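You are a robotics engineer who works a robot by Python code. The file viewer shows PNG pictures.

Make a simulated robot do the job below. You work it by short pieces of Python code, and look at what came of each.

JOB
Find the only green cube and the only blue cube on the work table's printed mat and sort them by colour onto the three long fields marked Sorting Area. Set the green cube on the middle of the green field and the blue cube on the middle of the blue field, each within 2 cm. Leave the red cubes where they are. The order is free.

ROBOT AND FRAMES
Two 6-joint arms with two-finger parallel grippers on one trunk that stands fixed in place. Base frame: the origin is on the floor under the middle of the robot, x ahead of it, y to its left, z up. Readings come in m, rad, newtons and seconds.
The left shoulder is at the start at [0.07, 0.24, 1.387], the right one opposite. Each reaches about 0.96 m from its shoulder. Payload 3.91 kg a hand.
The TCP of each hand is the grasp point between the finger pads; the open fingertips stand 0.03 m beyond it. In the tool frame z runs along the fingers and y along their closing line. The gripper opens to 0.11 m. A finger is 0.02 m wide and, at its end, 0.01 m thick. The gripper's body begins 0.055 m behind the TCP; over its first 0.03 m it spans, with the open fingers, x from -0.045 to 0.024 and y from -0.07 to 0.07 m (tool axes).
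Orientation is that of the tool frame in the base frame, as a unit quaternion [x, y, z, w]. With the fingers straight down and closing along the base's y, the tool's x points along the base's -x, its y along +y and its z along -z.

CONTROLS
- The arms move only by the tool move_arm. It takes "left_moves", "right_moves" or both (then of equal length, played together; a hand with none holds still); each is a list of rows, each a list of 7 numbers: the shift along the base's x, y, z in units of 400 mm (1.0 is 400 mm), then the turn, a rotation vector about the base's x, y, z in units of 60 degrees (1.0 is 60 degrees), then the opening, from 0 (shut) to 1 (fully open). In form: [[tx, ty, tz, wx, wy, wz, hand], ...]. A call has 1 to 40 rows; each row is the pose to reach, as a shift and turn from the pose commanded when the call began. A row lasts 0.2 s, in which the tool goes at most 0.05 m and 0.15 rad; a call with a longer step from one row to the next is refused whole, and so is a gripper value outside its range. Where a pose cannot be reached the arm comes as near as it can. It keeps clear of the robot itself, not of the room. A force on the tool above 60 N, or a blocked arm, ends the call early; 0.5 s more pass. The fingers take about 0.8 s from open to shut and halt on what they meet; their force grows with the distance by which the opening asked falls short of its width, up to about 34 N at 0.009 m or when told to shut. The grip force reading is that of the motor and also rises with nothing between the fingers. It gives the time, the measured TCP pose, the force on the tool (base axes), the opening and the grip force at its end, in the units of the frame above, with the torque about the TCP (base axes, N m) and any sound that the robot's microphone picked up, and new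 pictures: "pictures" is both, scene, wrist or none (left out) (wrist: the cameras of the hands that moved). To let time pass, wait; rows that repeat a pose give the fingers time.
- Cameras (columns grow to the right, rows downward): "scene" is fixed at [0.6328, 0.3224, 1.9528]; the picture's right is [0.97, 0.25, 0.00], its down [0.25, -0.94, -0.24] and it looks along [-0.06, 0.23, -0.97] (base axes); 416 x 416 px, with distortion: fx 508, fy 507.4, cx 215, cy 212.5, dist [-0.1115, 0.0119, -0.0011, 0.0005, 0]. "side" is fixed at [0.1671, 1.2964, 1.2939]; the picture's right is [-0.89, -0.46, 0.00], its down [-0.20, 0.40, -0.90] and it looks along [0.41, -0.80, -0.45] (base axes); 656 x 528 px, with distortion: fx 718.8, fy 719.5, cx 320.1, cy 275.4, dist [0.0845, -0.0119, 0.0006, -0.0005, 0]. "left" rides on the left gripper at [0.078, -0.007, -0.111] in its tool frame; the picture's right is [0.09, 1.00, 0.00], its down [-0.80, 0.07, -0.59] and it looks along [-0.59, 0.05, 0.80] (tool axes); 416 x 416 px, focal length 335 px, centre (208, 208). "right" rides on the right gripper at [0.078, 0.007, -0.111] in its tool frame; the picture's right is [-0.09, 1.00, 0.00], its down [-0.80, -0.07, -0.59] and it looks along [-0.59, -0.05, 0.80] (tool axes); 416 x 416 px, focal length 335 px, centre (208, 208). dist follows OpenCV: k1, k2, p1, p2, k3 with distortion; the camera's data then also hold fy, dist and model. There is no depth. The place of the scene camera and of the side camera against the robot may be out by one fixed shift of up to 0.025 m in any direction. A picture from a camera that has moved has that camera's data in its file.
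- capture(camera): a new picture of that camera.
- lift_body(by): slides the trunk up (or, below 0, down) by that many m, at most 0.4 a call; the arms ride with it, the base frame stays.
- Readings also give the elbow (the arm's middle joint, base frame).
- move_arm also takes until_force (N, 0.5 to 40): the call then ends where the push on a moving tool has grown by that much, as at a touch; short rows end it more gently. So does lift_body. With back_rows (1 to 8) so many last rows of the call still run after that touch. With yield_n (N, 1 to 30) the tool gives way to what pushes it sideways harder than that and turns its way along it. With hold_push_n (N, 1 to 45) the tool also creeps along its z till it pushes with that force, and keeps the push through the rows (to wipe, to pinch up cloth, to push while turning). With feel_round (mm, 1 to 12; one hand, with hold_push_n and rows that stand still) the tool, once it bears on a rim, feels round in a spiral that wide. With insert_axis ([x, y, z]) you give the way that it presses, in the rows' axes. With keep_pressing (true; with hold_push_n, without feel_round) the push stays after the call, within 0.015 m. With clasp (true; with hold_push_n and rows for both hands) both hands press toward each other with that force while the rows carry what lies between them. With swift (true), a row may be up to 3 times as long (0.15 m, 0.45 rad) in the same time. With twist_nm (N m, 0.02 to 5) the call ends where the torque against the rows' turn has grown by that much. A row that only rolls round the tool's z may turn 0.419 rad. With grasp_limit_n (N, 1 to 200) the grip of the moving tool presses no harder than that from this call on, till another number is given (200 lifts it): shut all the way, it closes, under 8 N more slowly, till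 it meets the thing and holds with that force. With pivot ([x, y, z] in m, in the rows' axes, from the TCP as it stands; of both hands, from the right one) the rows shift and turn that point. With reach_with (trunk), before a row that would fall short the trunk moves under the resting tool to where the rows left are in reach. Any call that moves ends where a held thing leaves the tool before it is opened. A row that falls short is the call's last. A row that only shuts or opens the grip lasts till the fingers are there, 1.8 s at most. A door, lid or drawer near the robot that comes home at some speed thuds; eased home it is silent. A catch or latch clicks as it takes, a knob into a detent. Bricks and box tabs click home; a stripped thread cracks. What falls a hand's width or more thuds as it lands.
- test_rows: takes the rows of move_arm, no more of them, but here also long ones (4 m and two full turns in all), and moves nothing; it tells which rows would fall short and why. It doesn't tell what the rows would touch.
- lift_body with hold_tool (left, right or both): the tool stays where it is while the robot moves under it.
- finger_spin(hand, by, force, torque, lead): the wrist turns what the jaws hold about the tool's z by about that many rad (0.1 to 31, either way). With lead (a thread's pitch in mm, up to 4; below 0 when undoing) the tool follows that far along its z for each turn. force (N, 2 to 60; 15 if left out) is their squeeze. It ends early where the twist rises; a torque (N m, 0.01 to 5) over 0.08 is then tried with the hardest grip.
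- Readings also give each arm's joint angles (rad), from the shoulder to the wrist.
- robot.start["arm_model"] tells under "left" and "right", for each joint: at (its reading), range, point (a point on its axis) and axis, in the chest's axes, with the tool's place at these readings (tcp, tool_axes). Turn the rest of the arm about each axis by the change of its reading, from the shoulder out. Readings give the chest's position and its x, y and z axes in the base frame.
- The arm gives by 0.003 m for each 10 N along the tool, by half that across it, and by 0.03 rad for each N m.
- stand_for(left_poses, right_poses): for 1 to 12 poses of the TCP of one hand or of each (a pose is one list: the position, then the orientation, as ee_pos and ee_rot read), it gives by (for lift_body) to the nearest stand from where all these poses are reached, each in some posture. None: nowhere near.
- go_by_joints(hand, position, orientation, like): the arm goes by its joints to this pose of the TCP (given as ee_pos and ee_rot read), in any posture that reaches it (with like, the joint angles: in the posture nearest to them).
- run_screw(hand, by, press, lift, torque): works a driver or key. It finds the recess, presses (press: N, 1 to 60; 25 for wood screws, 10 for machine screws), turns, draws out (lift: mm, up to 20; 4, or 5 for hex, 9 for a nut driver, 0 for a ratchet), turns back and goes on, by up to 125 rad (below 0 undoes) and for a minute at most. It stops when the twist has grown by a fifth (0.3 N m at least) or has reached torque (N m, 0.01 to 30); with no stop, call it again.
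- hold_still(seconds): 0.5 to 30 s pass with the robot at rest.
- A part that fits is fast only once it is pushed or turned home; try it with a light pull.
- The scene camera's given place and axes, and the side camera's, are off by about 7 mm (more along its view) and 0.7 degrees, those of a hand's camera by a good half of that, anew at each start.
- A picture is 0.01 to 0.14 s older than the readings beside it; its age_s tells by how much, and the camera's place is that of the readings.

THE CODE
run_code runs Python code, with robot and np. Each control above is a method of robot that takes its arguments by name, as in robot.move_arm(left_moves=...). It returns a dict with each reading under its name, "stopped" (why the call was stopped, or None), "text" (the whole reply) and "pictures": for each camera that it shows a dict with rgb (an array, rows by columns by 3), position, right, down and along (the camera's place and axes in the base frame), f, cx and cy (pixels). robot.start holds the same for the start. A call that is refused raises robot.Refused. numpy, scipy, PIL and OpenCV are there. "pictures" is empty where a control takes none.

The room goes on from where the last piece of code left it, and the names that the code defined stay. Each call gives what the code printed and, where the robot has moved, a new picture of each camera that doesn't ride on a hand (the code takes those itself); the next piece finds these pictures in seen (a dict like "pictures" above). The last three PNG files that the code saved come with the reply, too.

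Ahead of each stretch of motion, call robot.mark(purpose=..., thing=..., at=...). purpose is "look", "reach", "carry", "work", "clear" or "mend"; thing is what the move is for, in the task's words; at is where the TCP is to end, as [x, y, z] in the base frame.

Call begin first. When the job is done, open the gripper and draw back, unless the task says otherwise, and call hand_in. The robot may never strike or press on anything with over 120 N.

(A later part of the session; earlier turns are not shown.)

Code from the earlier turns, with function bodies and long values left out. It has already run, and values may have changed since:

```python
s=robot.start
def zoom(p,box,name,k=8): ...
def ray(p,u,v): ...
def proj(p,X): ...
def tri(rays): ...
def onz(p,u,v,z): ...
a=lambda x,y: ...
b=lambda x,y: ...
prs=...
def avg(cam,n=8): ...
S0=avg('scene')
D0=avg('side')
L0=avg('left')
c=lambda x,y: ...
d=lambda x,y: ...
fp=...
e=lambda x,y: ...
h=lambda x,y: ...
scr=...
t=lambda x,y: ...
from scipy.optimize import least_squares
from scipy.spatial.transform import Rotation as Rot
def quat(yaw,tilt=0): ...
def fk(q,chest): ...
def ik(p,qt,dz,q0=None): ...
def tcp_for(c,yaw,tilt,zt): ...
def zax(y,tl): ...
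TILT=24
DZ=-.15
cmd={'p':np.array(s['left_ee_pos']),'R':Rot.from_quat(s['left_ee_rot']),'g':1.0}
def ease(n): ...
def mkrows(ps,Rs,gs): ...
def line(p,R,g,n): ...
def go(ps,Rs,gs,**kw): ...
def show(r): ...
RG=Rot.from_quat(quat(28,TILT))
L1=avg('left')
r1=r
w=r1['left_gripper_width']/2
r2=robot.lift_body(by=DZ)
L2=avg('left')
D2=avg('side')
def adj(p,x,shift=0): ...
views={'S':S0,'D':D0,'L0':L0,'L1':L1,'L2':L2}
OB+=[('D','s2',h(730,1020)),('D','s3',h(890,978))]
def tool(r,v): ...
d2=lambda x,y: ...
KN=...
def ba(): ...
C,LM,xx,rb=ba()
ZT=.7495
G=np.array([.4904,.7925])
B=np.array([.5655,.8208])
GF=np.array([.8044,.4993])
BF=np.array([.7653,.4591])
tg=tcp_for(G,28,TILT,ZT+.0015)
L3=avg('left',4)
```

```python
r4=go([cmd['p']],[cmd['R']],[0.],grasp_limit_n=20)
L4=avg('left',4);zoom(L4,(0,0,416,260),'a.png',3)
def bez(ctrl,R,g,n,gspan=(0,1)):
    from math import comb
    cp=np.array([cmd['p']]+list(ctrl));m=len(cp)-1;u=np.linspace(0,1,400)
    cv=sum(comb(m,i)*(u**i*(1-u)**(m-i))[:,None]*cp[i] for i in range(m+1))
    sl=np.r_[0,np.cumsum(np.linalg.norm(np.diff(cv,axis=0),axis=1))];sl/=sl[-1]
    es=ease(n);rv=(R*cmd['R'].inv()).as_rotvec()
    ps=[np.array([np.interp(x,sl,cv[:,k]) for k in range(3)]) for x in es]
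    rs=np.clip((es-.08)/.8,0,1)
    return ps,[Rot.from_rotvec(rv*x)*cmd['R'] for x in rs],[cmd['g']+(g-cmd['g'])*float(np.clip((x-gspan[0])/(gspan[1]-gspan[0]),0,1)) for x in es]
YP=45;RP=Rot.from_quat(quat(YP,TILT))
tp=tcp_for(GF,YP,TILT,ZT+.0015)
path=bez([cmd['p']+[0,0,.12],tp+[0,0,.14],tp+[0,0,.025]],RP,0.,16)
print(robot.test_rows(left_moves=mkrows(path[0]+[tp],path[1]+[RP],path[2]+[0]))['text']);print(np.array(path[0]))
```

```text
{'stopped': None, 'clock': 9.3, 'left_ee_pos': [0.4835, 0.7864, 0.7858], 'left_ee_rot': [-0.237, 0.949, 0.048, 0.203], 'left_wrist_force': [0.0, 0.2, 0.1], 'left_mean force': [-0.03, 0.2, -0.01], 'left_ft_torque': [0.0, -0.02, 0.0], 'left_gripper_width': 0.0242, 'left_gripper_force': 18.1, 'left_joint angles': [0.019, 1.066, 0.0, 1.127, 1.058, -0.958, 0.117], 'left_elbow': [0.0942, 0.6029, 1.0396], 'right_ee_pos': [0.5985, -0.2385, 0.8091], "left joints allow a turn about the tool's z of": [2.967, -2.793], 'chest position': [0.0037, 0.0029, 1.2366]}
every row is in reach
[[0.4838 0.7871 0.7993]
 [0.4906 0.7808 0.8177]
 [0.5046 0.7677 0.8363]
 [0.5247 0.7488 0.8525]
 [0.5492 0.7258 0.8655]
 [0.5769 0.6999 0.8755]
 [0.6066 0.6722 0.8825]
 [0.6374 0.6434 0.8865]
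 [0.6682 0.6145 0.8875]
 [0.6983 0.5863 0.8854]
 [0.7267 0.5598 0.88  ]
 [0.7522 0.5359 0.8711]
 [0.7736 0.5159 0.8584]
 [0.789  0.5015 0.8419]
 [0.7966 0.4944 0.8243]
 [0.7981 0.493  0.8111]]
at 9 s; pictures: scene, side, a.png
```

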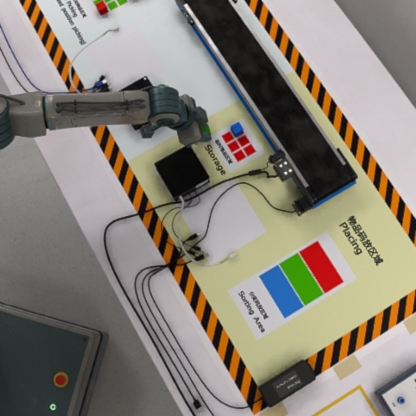

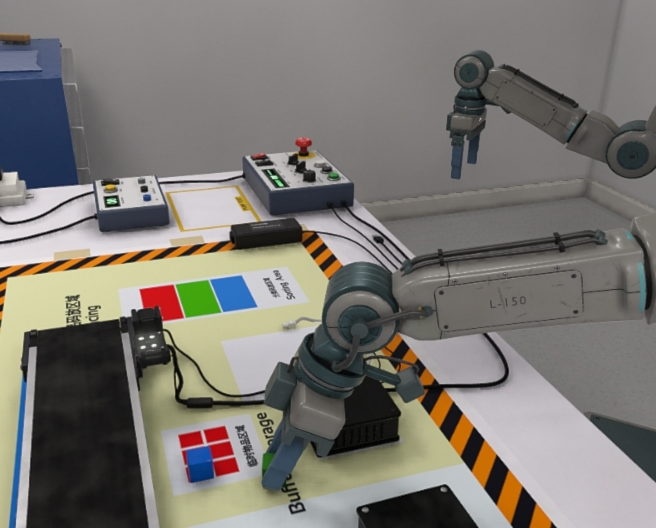

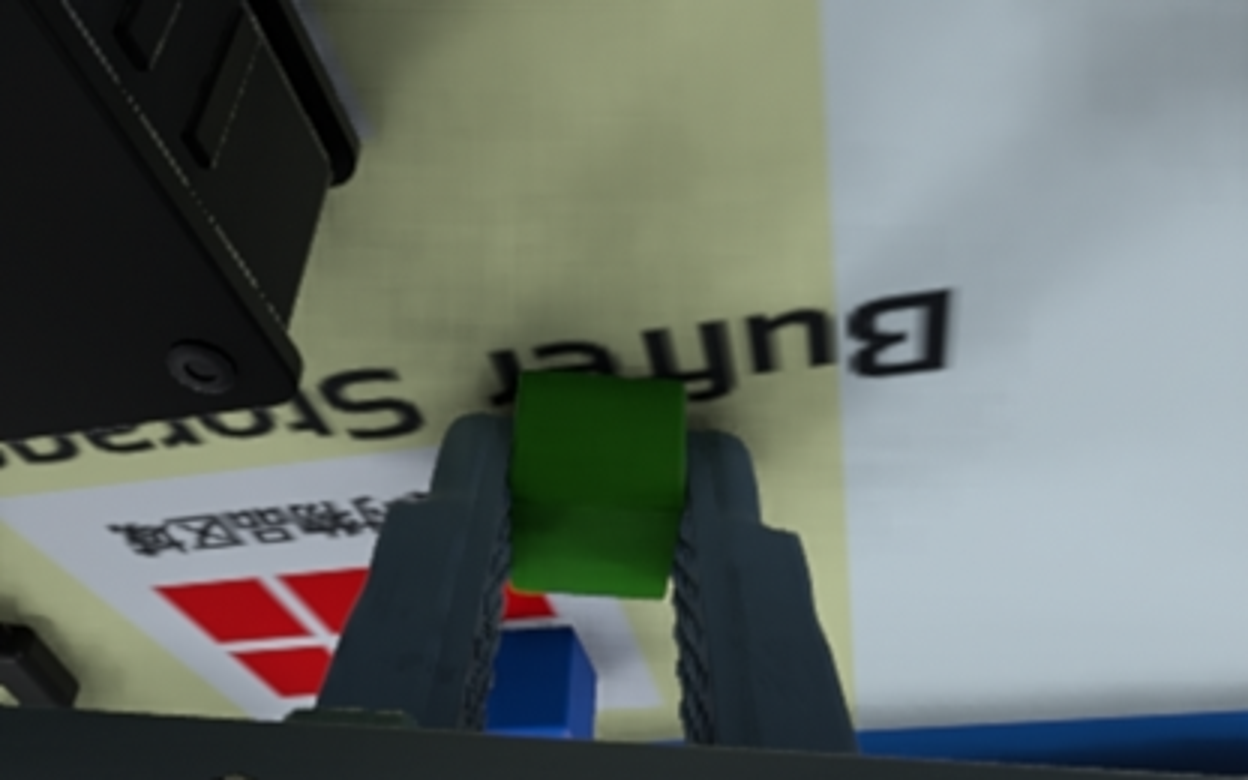

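```python
robot.mark(purpose="carry",thing="green cube",at=[float(v) for v in tp])
path=bez([cmd['p']+[0,0,.13],tp+[0,0,.13],tp+[0,0,.015]],RP,0.,16)
r5=go(*path)
L5=avg('left',4);zoom(L5,(0,0,416,260),'a.png',3)
zoom(avg('side',4),(110,230,320,345),'b.png',5)
L5c=adj(L5,xx[12:18])
print({k:((proj(L5c,LM['f'+k])[0]+.5)*3).round() for k in fp})
```

```text
{'stopped': None, 'clock': 13.1, 'left_ee_pos': [0.7984, 0.4918, 0.7998], 'left_ee_rot': [-0.374, 0.904, 0.078, 0.192], 'left_wrist_force': [-0.1, 1.2, -0.8], 'left_ft_torque': [-0.01, 0.01, -0.03], 'left_gripper_width': 0.0242, 'left_gripper_force': 18.1, 'left_joint angles': [0.901, 0.279, 0.0, 0.621, -0.061, -1.187, 0.607], 'left_elbow': [0.3906, 0.353, 1.0092], 'right_ee_pos': [0.5985, -0.239, 0.8091], "left joints allow a turn about the tool's z of": [3.491, -2.269], 'chest position': [0.0034, 0.0014, 1.2365]}
{'b1': array([1225., -224.]), 'b2': array([1011.,  228.]), 'b3': array([209., 159.]), 'b4': array([  32., -359.]), 'g1': array([1002.,  244.]), 'g2': array([893., 471.]), 'g3': array([293., 425.]), 'g4': array([210., 175.]), 'w1': array([ 3090., -3495.]), 'w2': array([-1979., -5191.]), 'w3': array([325., 648.])}
at 13 s; pictures: scene, side, a.png, b.png
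```

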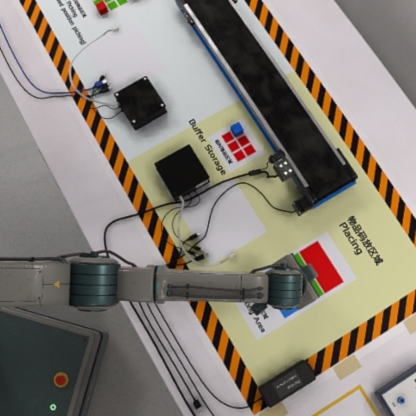

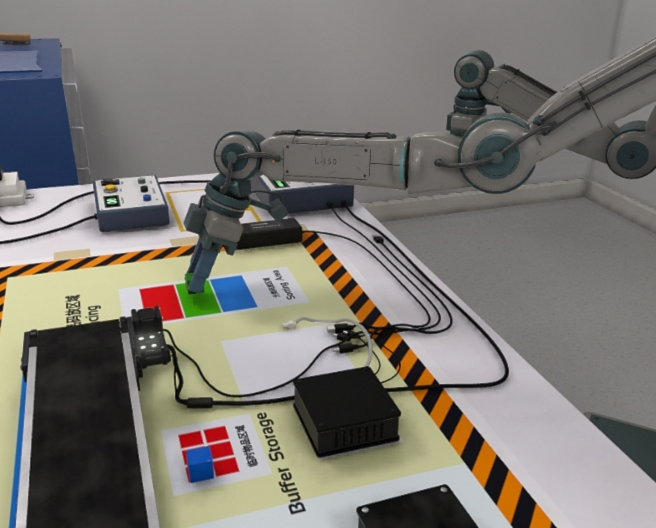

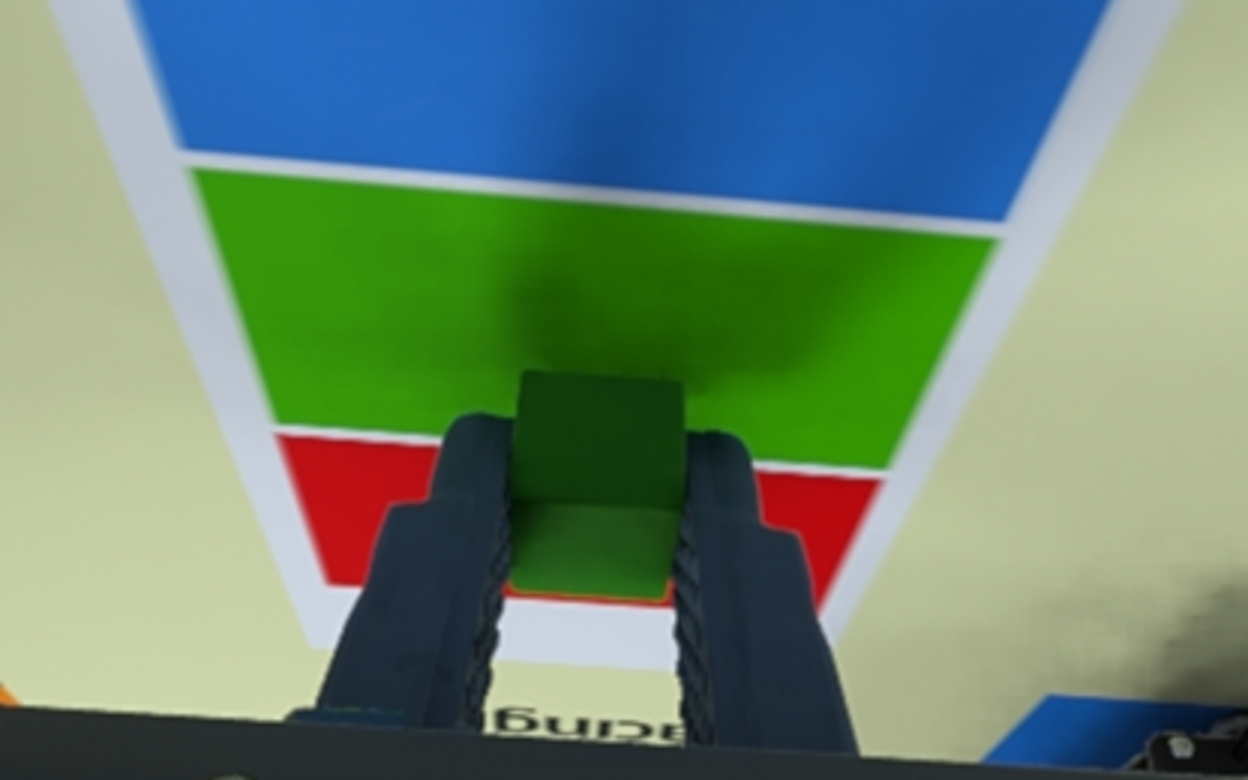

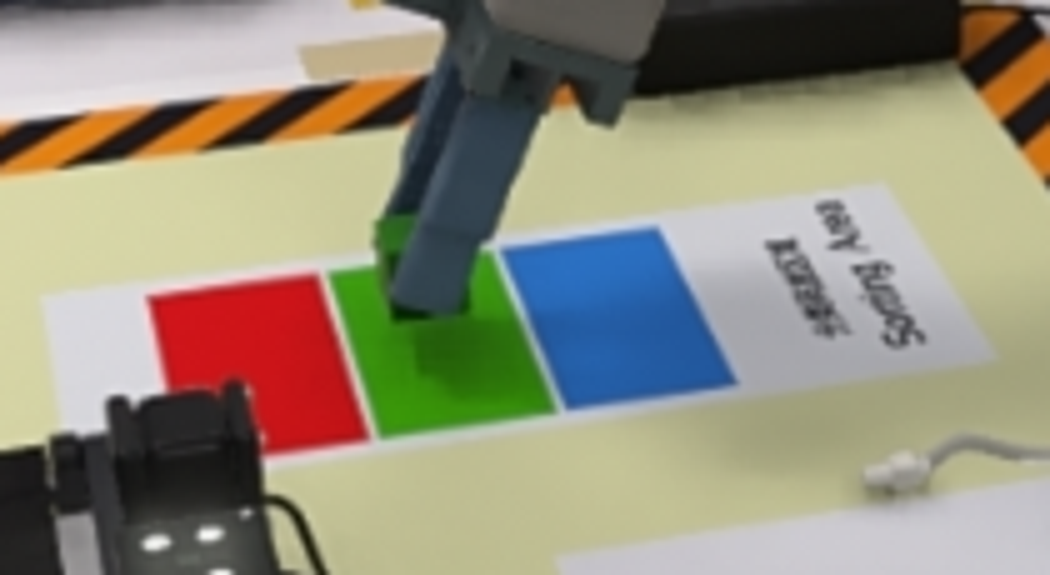

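```python
p0=cmd['p'].copy()
ps=[p0+[0,0,-z] for z in (.004,.008,.011,.013,.0145,.016,.017)]
r6=go(ps,[RP]*len(ps),[0.]*len(ps),until_force=2.5)
print(r6['text'])
L6=avg('left',4);zoom(L6,(0,0,416,260),'a.png',3)
zoom(avg('side',4),(110,230,320,345),'b.png',5)
```

```text
{'stopped': "stopped in row 7 (left hand): the force on the tool changed by as much as was asked; the commanded pose now lies on the row's line, as far along as the tool got", 'clock': 15.3, 'left_ee_pos': [0.8007, 0.4914, 0.7864], 'left_ee_rot': [-0.374, 0.904, 0.078, 0.192], 'left_wrist_force': [0.7, -0.4, 0.7], 'left_ft_torque': [0.02, -0.02, 0.01], 'left_gripper_width': 0.0242, 'left_gripper_force': 18.3, 'left_joint angles': [0.913, 0.274, 0.0, 0.557, -0.068, -1.136, 0.613], 'left_elbow': [0.3942, 0.3507, 1.0118], 'right_ee_pos': [0.5995, -0.2389, 0.8077], "left joints allow a turn about the tool's z of": [3.491, -2.269], 'chest position': [0.0034, 0.0012, 1.2365]}
clock: 15.3
left_ee_pos: [0.8007, 0.4914, 0.7864]
left_ee_rot: [-0.374, 0.904, 0.078, 0.192]
left_wrist_force: [0.7, -0.4, 0.7]
left_ft_torque: [0.02, -0.02, 0.01]
left_gripper_width: 0.0242
left_gripper_force: 18.3
left_joint angles: [0.913, 0.274, 0.0, 0.557, -0.068, -1.136, 0.613]
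left_elbow: [0.3942, 0.3507, 1.0118]
right_ee_pos: [0.5995, -0.2389, 0.8077]
right_ee_rot: [0.001, 1.0, -0.002, -0.001]
right_wrist_force: [0.5, -0.2, 0.7]
right_ft_torque: [-0.01, 0.05, -0.01]
right_gripper_width: 0.11
right_gripper_force: 0.1
right_joint angles: [0.431, 0.0, 0.0, 1.56, -0.002, -1.99, 0.0]
right_elbow: [0.256, -0.2366, 0.8724]
left joints allow a turn about the tool's z of: [3.491, -2.269]
trunk travel left (down, up): [-0.732, 0.208]
chest position: [0.0034, 0.0012, 1.2365]
chest axes: [[1.0, 0.0, -0.0036], [0.0, 1.0, -0.0006], [0.0036, 0.0006, 1.0]]
stopped in row 7 (left hand): the force on the tool changed by as much as was asked; the commanded pose now lies on the row's line, as far along as the tool got
at 15 s; pictures: scene, side, a.png, b.png
```

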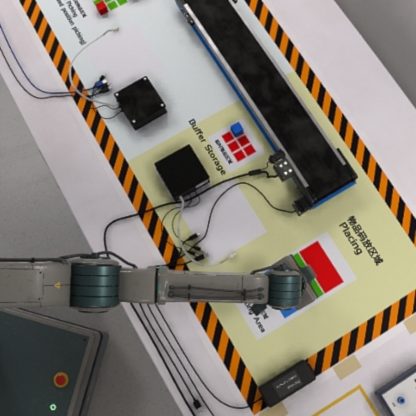

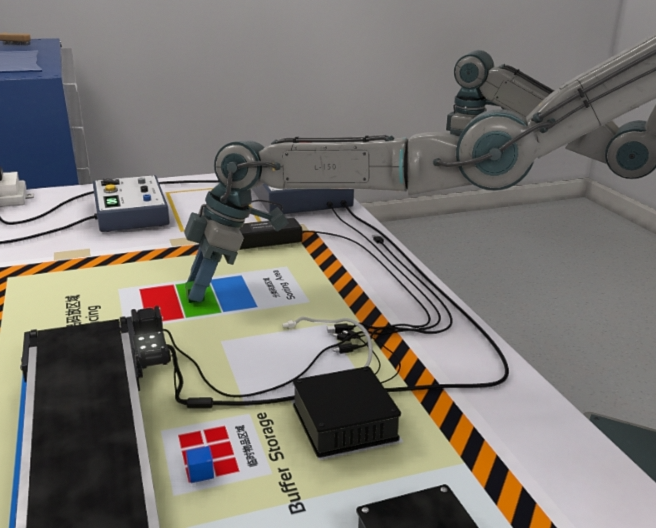

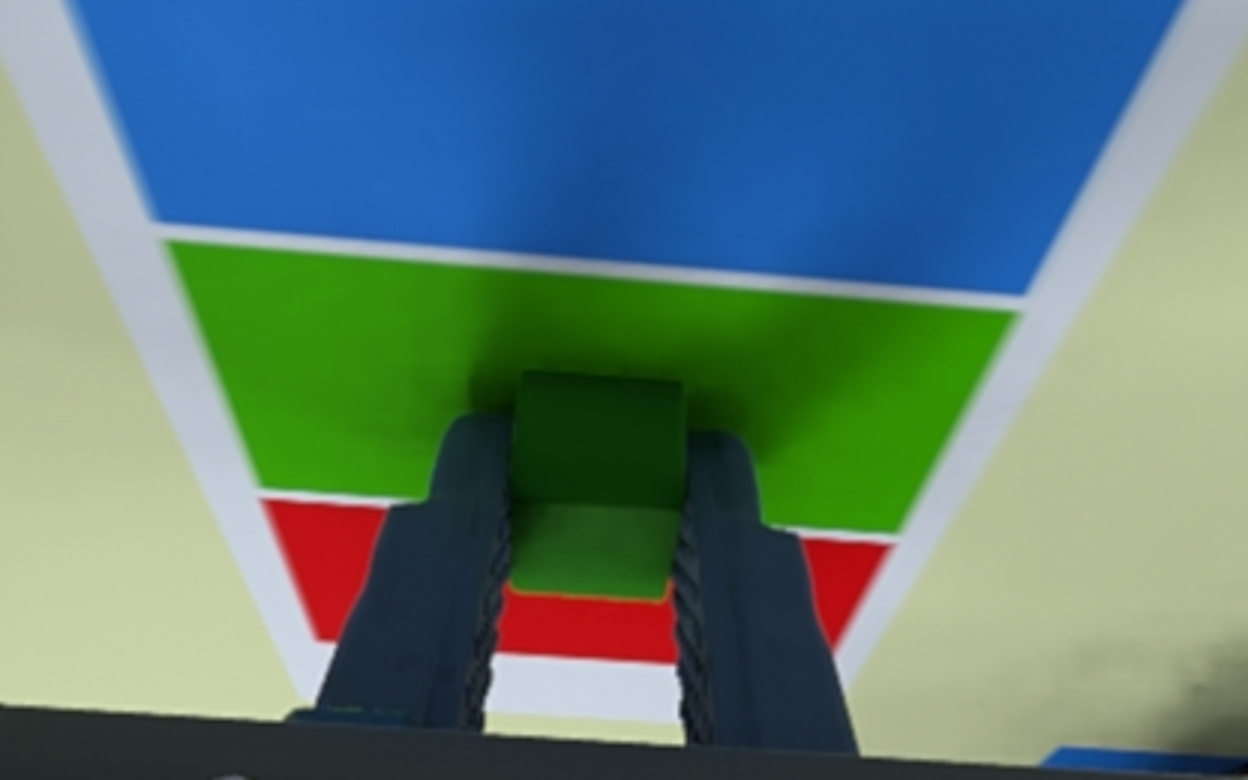

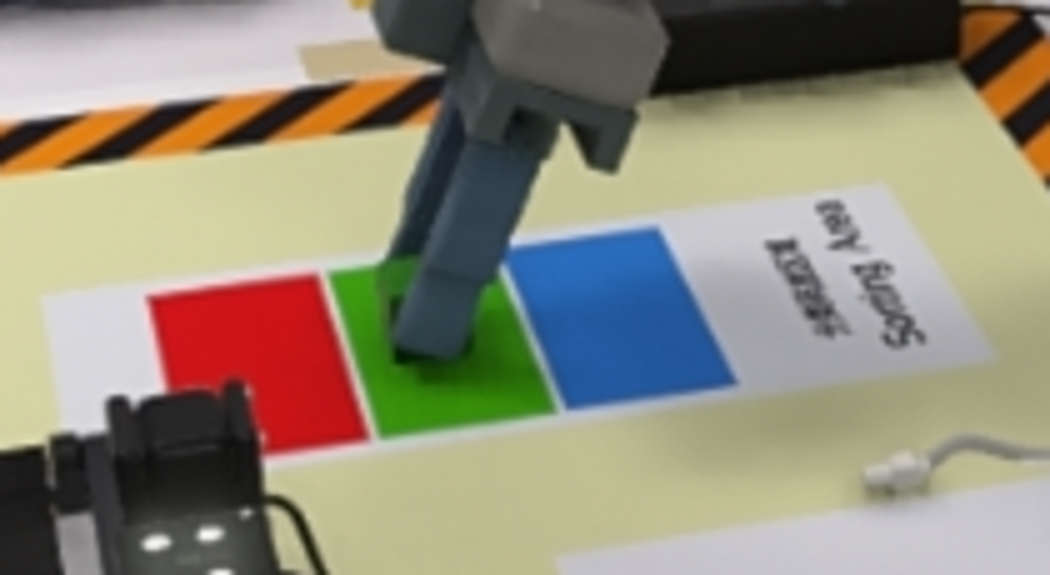

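```python
L6c=adj(L6,xx[12:18])
o6={'fg1':(1022,312),'fg2':(899,534),'fg3':(260,487),'fg4':(163,239),'fb2':(1027,296),'fb3':(156,222)}
X=np.array([LM[k] for k in o6]);U6=np.array([t(*v) for v in o6.values()])
rr=least_squares(lambda t_:(proj(L6c,X+t_)-U6).ravel(),np.zeros(3));print(rr.x,rr.fun,'cam over mat',L6c['position'][2]-xx[21]-rr.x[2])
L4c=adj(L4,xx[12:18]);L3c=adj(L3,xx[12:18])
o3={'gA':(516,591),'gB':(671,602),'gC':(693,514),'gD':(519,501),'pr2':(153,592),'pw3':(664,708)}
X=np.array([LM[k] for k in o3]);U6=np.array([t(*v) for v in o3.values()])
rr=least_squares(lambda t_:(proj(L3c,X+t_)-U6).ravel(),np.zeros(3));print(rr.x,rr.fun,'cam over mat',L3c['position'][2]-xx[21]-rr.x[2],L4c['position'][2]-L3c['position'][2])
fs=[robot.capture(camera='left') for _ in range(3)];print(fs[0].keys())
D6=avg('side',8);zoom(D6,(170,270,230,325),'a.png',16)
```

```text
[-0.0002 -0.0043  0.0013] [-1.1406 -0.4011  0.2568  0.5502  0.6358  0.4562 -0.8501  0.1246  0.7288
 -0.6388  0.5654  0.1483] cam over mat 0.10695257612860762
[0.0017 0.0005 0.0001] [ 0.4714  0.399  -0.346   0.3169  0.0976 -0.7246 -0.5959 -0.0508  0.2719
  0.2795  0.3829 -0.0561] cam over mat 0.10753213890511579 0.000971595750414167
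dict_keys(['stopped', 'text', 'taken', 'pictures'])
at 15 s; pictures: a.png
```

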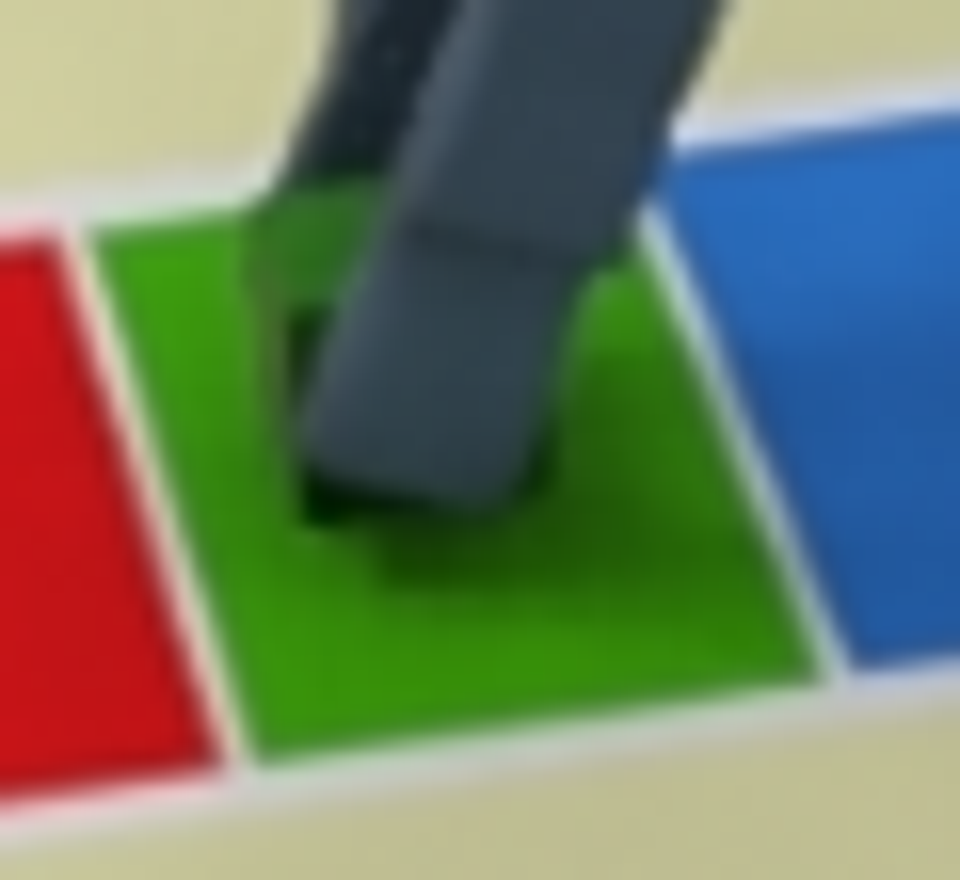

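```python
YB=42.3;RB=Rot.from_quat(quat(YB,TILT));tb=tcp_for(B+[.001,.001],YB,TILT,ZT+.0015)
cmd['R']=RP
up=np.array([-.15,-.15,1.])
g_save=cmd['g'];cmd['g']=.55
pathB=bez([cmd['p']+up*.08,cmd['p']+up*.14,tb+up*.15,tb+up*.09,tb],RB,.55,19)
cmd['g']=g_save
n_=np.array([.70,.716]);l_=np.array([-.716,.70])
for p in pathB[0]: print(p,'fwd/lat to blue',((p[:2]-B)@n_).round(3),((p[:2]-B)@l_).round(3),'lat to green',((p[:2]-cmd['p'][:2])@l_).round(3))
print(robot.test_rows(left_moves=mkrows(*pathB))['text'])
```

```text
[0.799  0.4898 0.7976] fwd/lat to blue -0.074 -0.399 lat to green 0.0
[0.7957 0.4883 0.8143] fwd/lat to blue -0.077 -0.398 lat to green 0.001
[0.7889 0.4902 0.8351] fwd/lat to blue -0.08 -0.391 lat to green 0.008
[0.7764 0.4996 0.8559] fwd/lat to blue -0.082 -0.376 lat to green 0.023
[0.7591 0.517  0.8728] fwd/lat to blue -0.082 -0.351 lat to green 0.048
[0.739  0.5397 0.8853] fwd/lat to blue -0.08 -0.321 lat to green 0.078
[0.7172 0.5659 0.8941] fwd/lat to blue -0.076 -0.287 lat to green 0.112
[0.6946 0.5943 0.8999] fwd/lat to blue -0.072 -0.251 lat to green 0.148
[0.6717 0.6241 0.9029] fwd/lat to blue -0.066 -0.214 lat to green 0.185
[0.6489 0.6547 0.9034] fwd/lat to blue -0.061 -0.176 lat to green 0.223
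[0.6268 0.6852 0.9012] fwd/lat to blue -0.054 -0.139 lat to green 0.26
[0.6059 0.7151 0.8961] fwd/lat to blue -0.047 -0.103 lat to green 0.296
[0.5871 0.7434 0.8875] fwd/lat to blue -0.04 -0.07 lat to green 0.329
[0.5714 0.7692 0.8746] fwd/lat to blue -0.033 -0.04 lat to green 0.359
[0.5605 0.7902 0.8566] fwd/lat to blue -0.025 -0.018 lat to green 0.381
[0.5559 0.8039 0.8348] fwd/lat to blue -0.019 -0.005 lat to green 0.394
[0.5563 0.8108 0.814 ] fwd/lat to blue -0.014 -0.0 lat to green 0.399
[0.5582 0.814  0.7973] fwd/lat to blue -0.01 0.0 lat to green 0.399
[0.5599 0.8158 0.7861] fwd/lat to blue -0.008 0.001 lat to green 0.399
every row is in reach
at 15 s; pictures: scene, side
```

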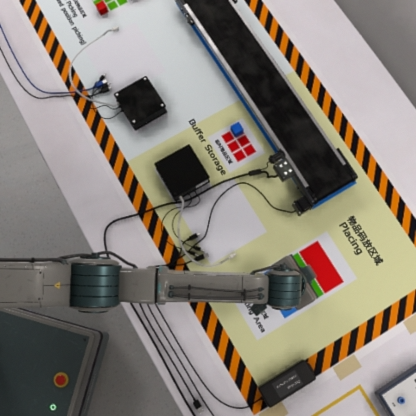

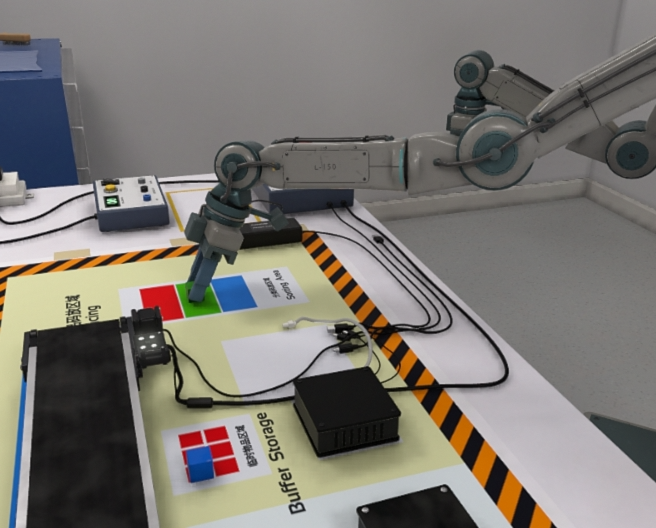

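```python
robot.mark(purpose="clear",thing="green cube",at=[float(v) for v in cmd['p']])
r7=go([cmd['p']],[cmd['R']],[.55],pictures='none')
assert r7['left_gripper_width']>.05 and not r7['stopped']
robot.mark(purpose="reach",thing="blue cube",at=[float(v) for v in tb])
r8=go(*pathB)
L8=avg('left',4);zoom(L8,(0,0,416,260),'a.png',3)
zoom(avg('side',4),(100,260,370,528),'b.png',4)
```

```text
{'stopped': None, 'clock': 16.1, 'left_ee_pos': [0.8009, 0.4911, 0.7864], 'left_ee_rot': [-0.374, 0.904, 0.077, 0.191], 'left_wrist_force': [0.1, -0.8, 0.0], 'left_mean force': [-0.07, 0.0, 0.12], 'left_ft_torque': [0.01, 0.01, 0.01], 'left_gripper_width': 0.0602, 'left_gripper_force': 0.0, 'left_joint angles': [0.915, 0.274, 0.0, 0.557, -0.068, -1.136, 0.614], 'left_elbow': [0.3942, 0.3507, 1.0118], 'right_ee_pos': [0.5995, -0.2388, 0.8077], "left joints allow a turn about the tool's z of": [3.491, -2.269], 'chest position': [0.0035, 0.0013, 1.2365]}
{'stopped': None, 'clock': 20.4, 'left_ee_pos': [0.5592, 0.8148, 0.7851], 'left_ee_rot': [-0.355, 0.912, 0.073, 0.192], 'left_wrist_force': [0.2, 0.5, 0.0], 'left_ft_torque': [0.01, -0.01, 0.0], 'left_gripper_width': 0.0602, 'left_gripper_force': 0.1, 'left_joint angles': [0.476, 0.869, 0.0, 0.766, 0.682, -1.065, 0.176], 'left_elbow': [0.211, 0.5548, 1.0121], 'right_ee_pos': [0.5993, -0.2386, 0.8079], "left joints allow a turn about the tool's z of": [3.142, -2.793], 'chest position': [0.0033, 0.0014, 1.2361]}
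at 20 s; pictures: scene, side, a.png, b.png
```

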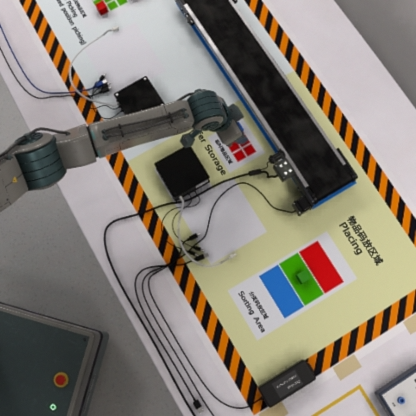

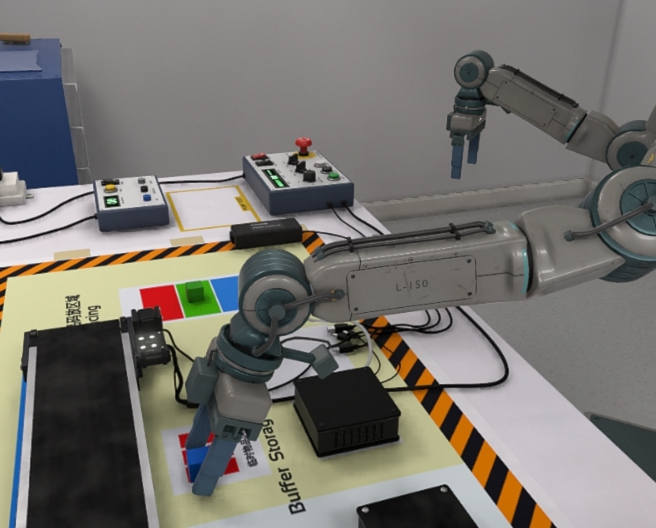

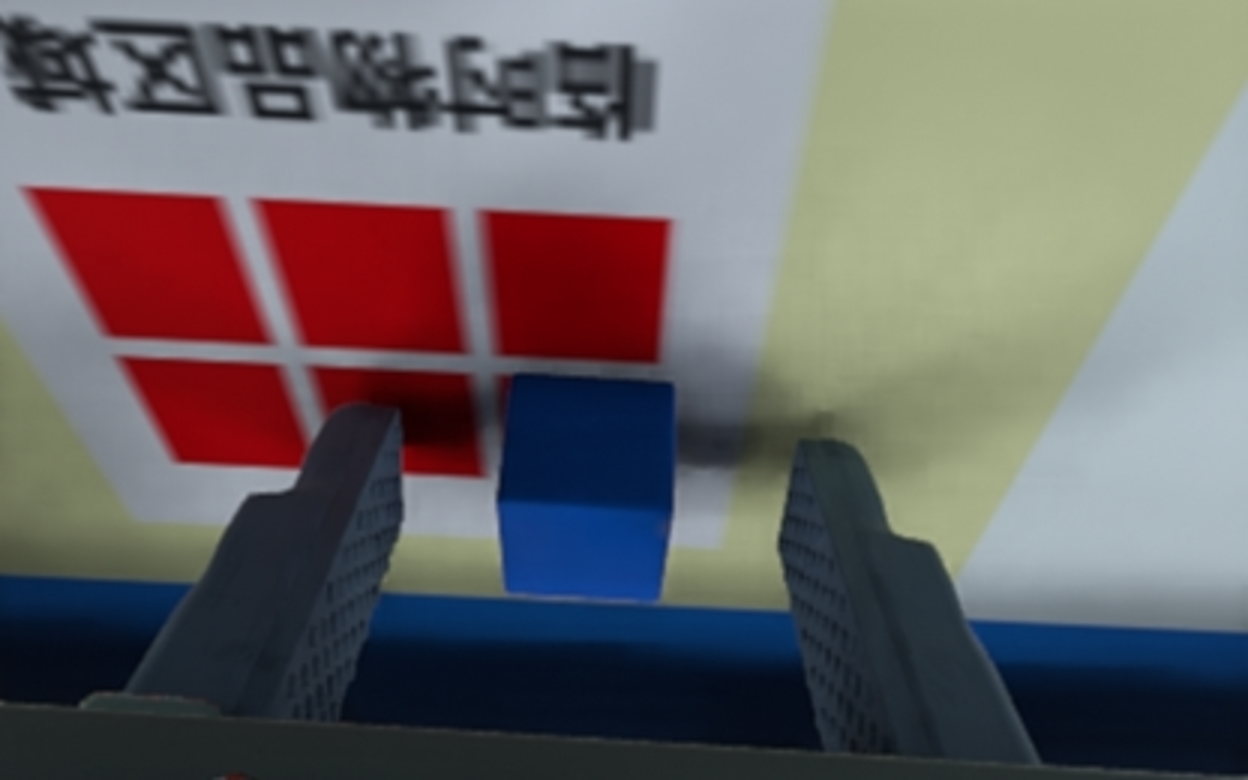

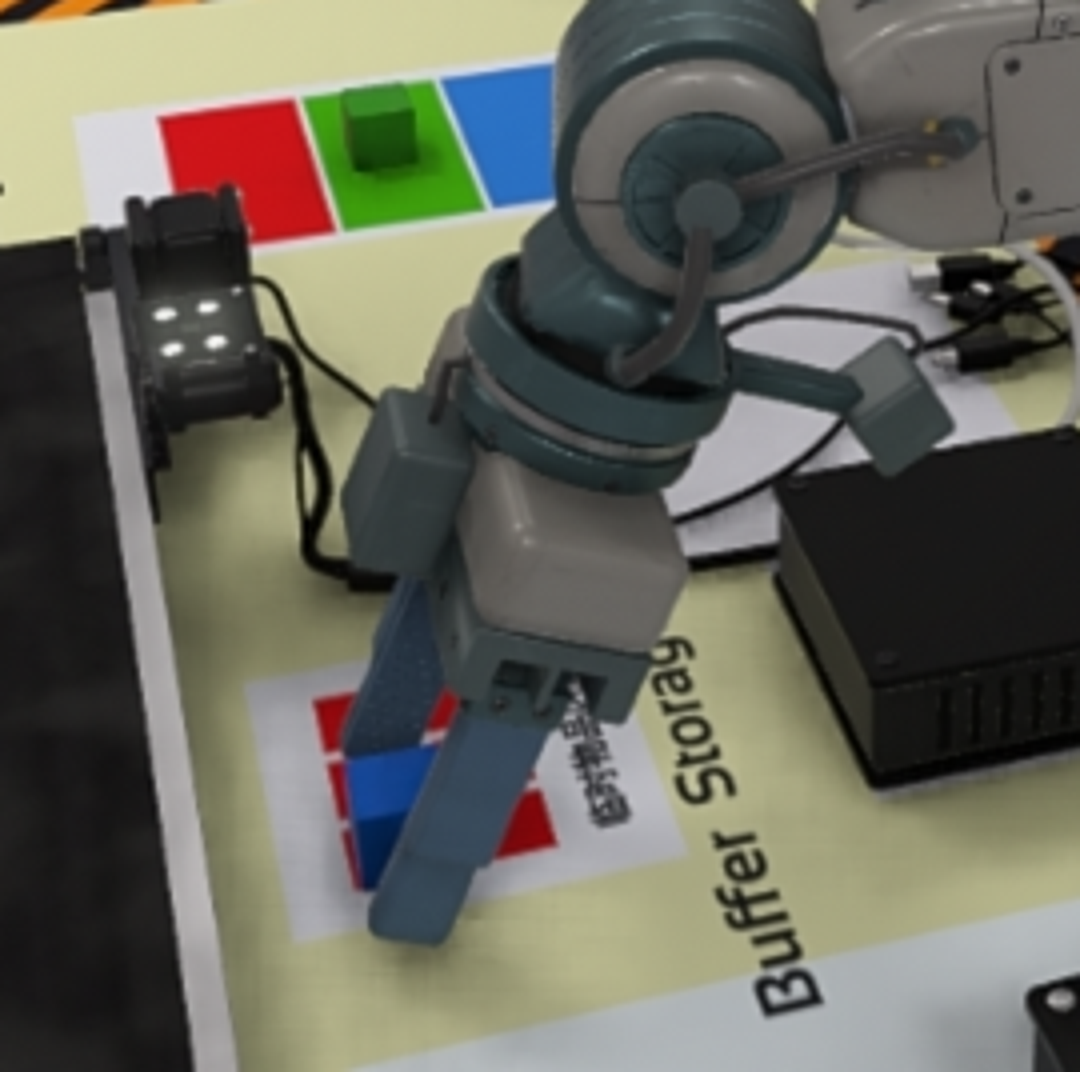

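```python
r9=go([cmd['p']],[cmd['R']],[0.],grasp_limit_n=20,pictures='none')
assert .02<r9['left_gripper_width']<.027
tq=tcp_for(BF+[-.001,-.001],YP,TILT,ZT+.0015)
pathC=bez([cmd['p']+up*.07,cmd['p']+up*.14,tq+[0,0,.12],tq+[0,0,.07],tq+[0,0,.012]],RP,0.,18)
tx=robot.test_rows(left_moves=mkrows(*pathC))['text'];print(tx);assert tx.startswith('every')
robot.mark(purpose="carry",thing="blue cube",at=[float(v) for v in tq])
r10=go(*pathC)
L10=avg('left',4);zoom(L10,(0,0,416,260),'a.png',3)
zoom(avg('side',4),(110,230,320,345),'b.png',5)
```

```text
{'stopped': None, 'clock': 22.4, 'left_ee_pos': [0.5597, 0.8144, 0.7852], 'left_ee_rot': [-0.353, 0.913, 0.075, 0.192], 'left_wrist_force': [0.9, -0.4, -0.4], 'left_mean force': [-0.01, -0.16, 0.19], 'left_ft_torque': [0.03, 0.01, -0.02], 'left_gripper_width': 0.0241, 'left_gripper_force': 18.2, 'left_joint angles': [0.478, 0.867, 0.0, 0.77, 0.674, -1.066, 0.178], 'left_elbow': [0.2101, 0.5504, 1.0106], 'right_ee_pos': [0.5994, -0.2386, 0.8078], "left joints allow a turn about the tool's z of": [3.142, -2.793], 'chest position': [0.0034, 0.0013, 1.2361]}
every row is in reach
{'stopped': None, 'clock': 26.5, 'left_ee_pos': [0.7568, 0.4521, 0.7975], 'left_ee_rot': [-0.372, 0.905, 0.08, 0.191], 'left_wrist_force': [0.3, -0.6, 0.3], 'left_ft_torque': [0.03, 0.04, 0.02], 'left_gripper_width': 0.0241, 'left_gripper_force': 18.3, 'left_joint angles': [0.71, 0.251, 0.0, 0.97, -0.061, -1.358, 0.651], 'left_elbow': [0.3448, 0.3416, 0.9501], 'right_ee_pos': [0.5994, -0.239, 0.8077], "left joints allow a turn about the tool's z of": [3.665, -2.269], 'chest position': [0.0034, 0.0016, 1.236]}
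at 27 s; pictures: scene, side, a.png, b.png
```

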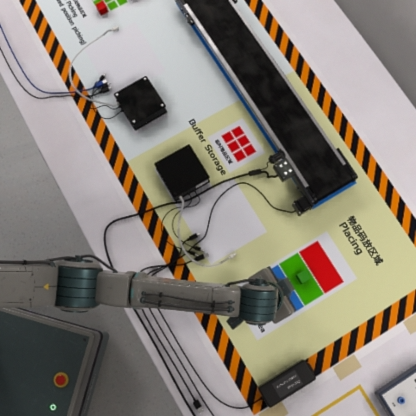

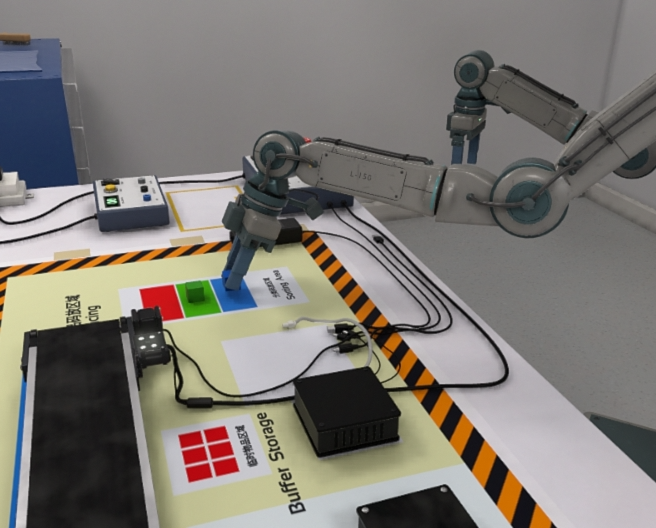

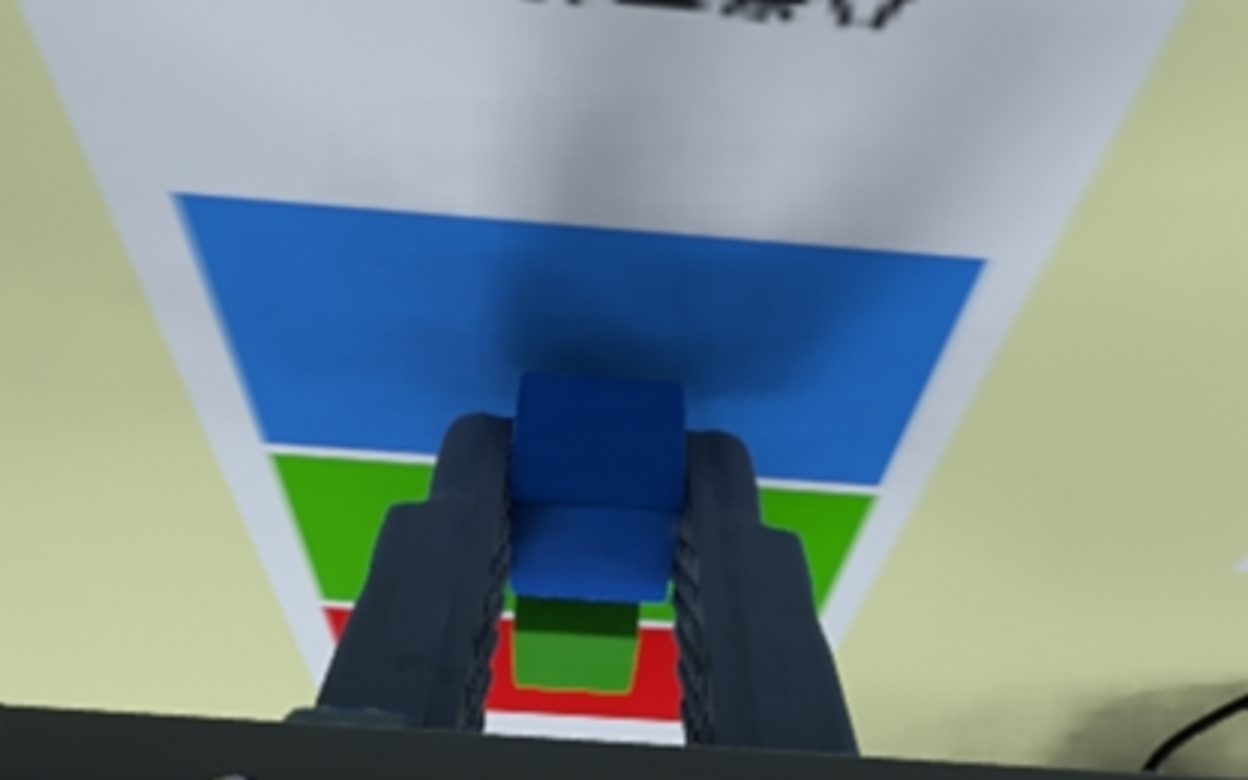

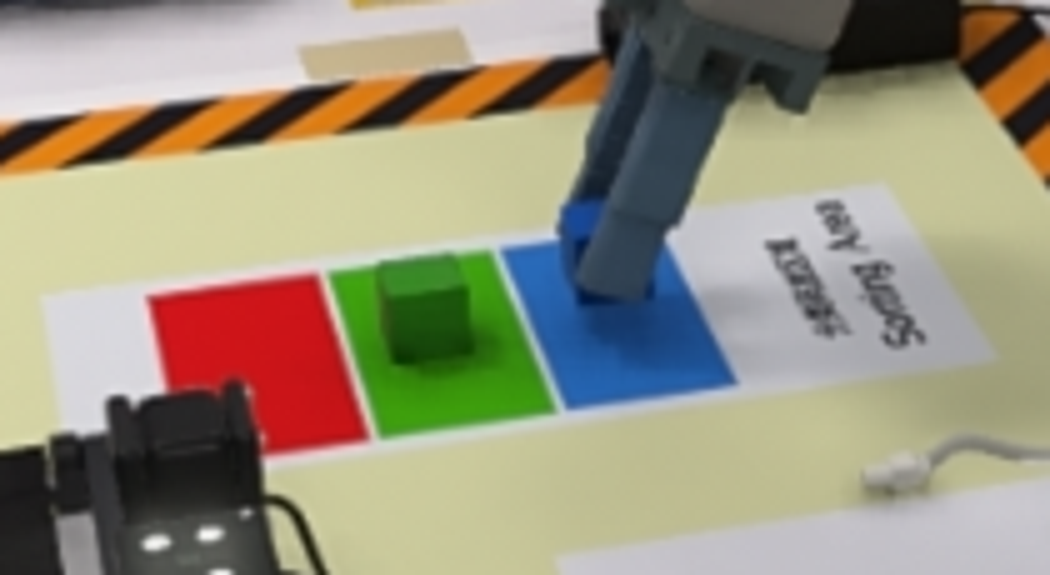

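```python
p0=cmd['p'].copy()
ps=[p0+[0,0,-z] for z in (.004,.008,.0105,.012,.0135,.015,.0165)]
r11=go(ps,[RP]*len(ps),[0.]*len(ps),until_force=2.5)
cmd['R']=RP
L11=avg('left',4);zoom(L11,(0,0,416,260),'a.png',3)
end=cmd['p']+[-.07,-.06,.14]
print(robot.test_rows(left_moves=mkrows(*line(end,RP,1.,7)))['text'],ik(end,RP.as_quat(),DZ))
```

```text
{'stopped': "stopped in row 7 (left hand): the force on the tool changed by as much as was asked; the commanded pose now lies on the row's line, as far along as the tool got", 'clock': 28.4, 'left_ee_pos': [0.7559, 0.4518, 0.7841], 'left_ee_rot': [-0.372, 0.905, 0.08, 0.191], 'left_wrist_force': [-0.1, 1.0, 0.3], 'left_ft_torque': [-0.01, 0.0, 0.02], 'left_gripper_width': 0.0241, 'left_gripper_force': 18.4, 'left_joint angles': [0.703, 0.25, 0.0, 0.949, -0.061, -1.332, 0.654], 'left_elbow': [0.3431, 0.3386, 0.9478], 'right_ee_pos': [0.5996, -0.2389, 0.8076], "left joints allow a turn about the tool's z of": [3.665, -2.269], 'chest position': [0.0034, 0.0016, 1.236]}
every row is in reach (array([ 0.6133,  0.2188,  0.    ,  1.5193, -0.0854, -1.8142,  0.6535]), np.float64(1.6829742928996178e-14), array([[0.0696, 0.1657, 1.2378],
       [0.0696, 0.2399, 1.2378],
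       [0.1388, 0.2667, 1.1396],
       [0.3163, 0.3289, 0.922 ],
       [0.4241, 0.3345, 0.967 ],
       [0.6311, 0.3371, 1.0976],
       [0.647 , 0.353 , 1.0474]]))
at 28 s; pictures: scene, side, a.png
```

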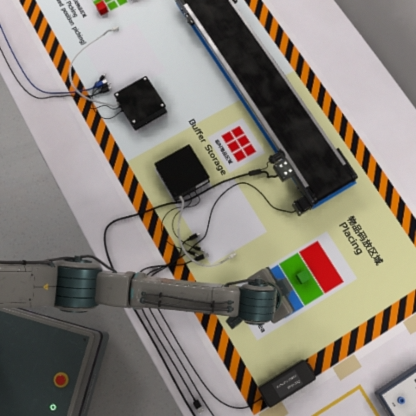

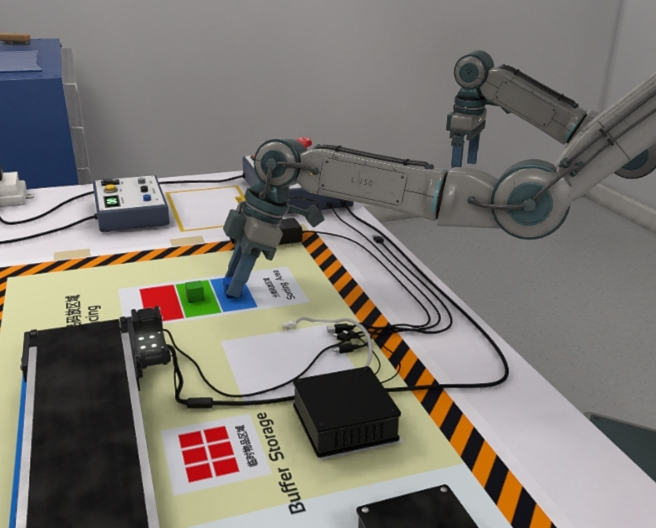

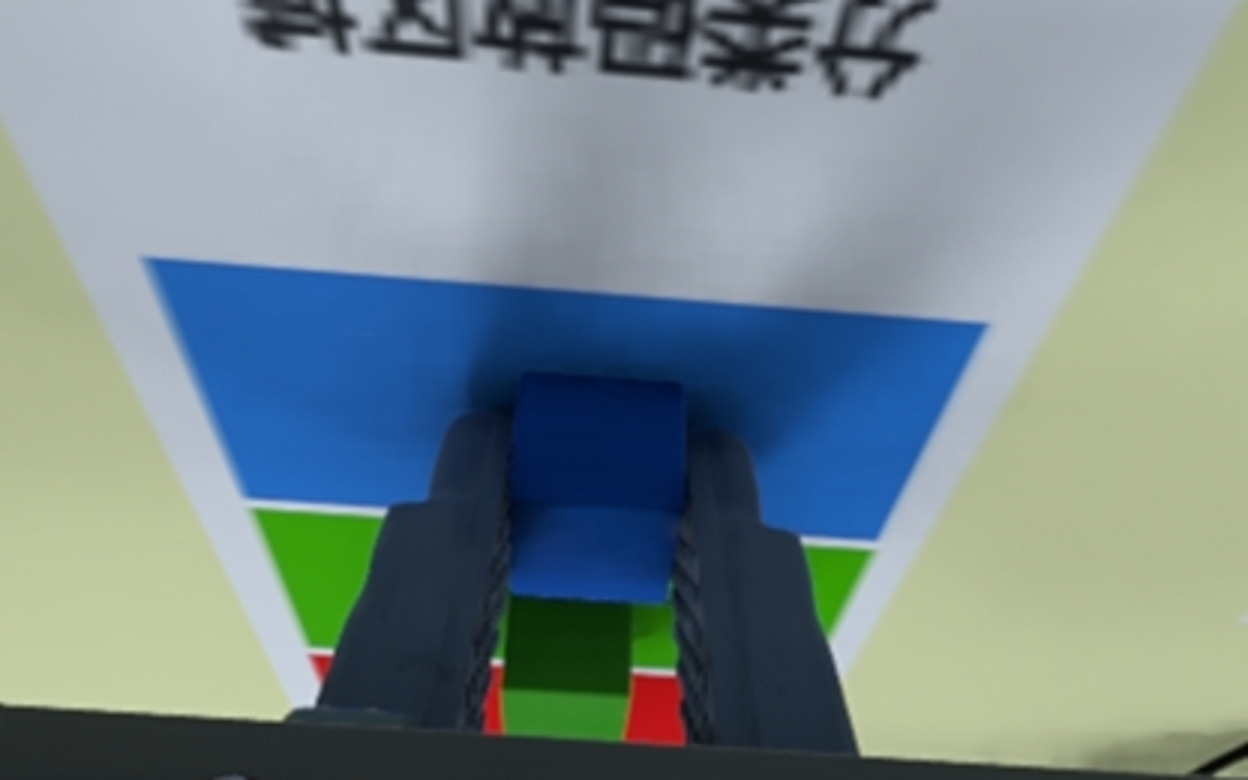

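```python
robot.mark(purpose="clear",thing="blue cube",at=[float(v) for v in end])
r12=go([cmd['p']],[cmd['R']],[.55],pictures='none')
assert r12['left_gripper_width']>.05
r13=go(*line(end,RP,1.,7))
L13=avg('left',4);S13=avg('scene');D13=avg('side')
zoom(L13,(0,0,416,260),'a.png',3)
zoom(D13,(110,255,320,345),'b.png',6)
zoom(S13,(220,220,370,350),'c.png',8)
```

```text
{'stopped': None, 'clock': 29.2, 'left_ee_pos': [0.7563, 0.4523, 0.7851], 'left_ee_rot': [-0.373, 0.905, 0.081, 0.19], 'left_wrist_force': [-0.1, 0.2, 1.1], 'left_mean force': [-0.05, -0.21, 0.41], 'left_ft_torque': [-0.08, 0.02, -0.02], 'left_gripper_width': 0.0603, 'left_gripper_force': 0.0, 'left_joint angles': [0.705, 0.25, 0.0, 0.946, -0.061, -1.33, 0.654], 'left_elbow': [0.341, 0.3416, 0.9462], 'right_ee_pos': [0.5995, -0.2389, 0.8077], "left joints allow a turn about the tool's z of": [3.665, -2.269], 'chest position': [0.0035, 0.0016, 1.236]}
{'stopped': None, 'clock': 31.1, 'left_ee_pos': [0.6848, 0.3925, 0.9257], 'left_ee_rot': [-0.374, 0.904, 0.079, 0.192], 'left_wrist_force': [0.8, 0.9, 0.2], 'left_ft_torque': [-0.02, 0.01, -0.02], 'left_gripper_width': 0.11, 'left_gripper_force': 0.2, 'left_joint angles': [0.611, 0.223, 0.0, 1.541, -0.079, -1.831, 0.654], 'left_elbow': [0.3166, 0.3313, 0.9235], 'right_ee_pos': [0.5995, -0.239, 0.8077], "left joints allow a turn about the tool's z of": [3.665, -2.269], 'chest position': [0.0031, 0.0014, 1.236]}
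at 31 s; pictures: scene, side, a.png, b.png, c.png
```

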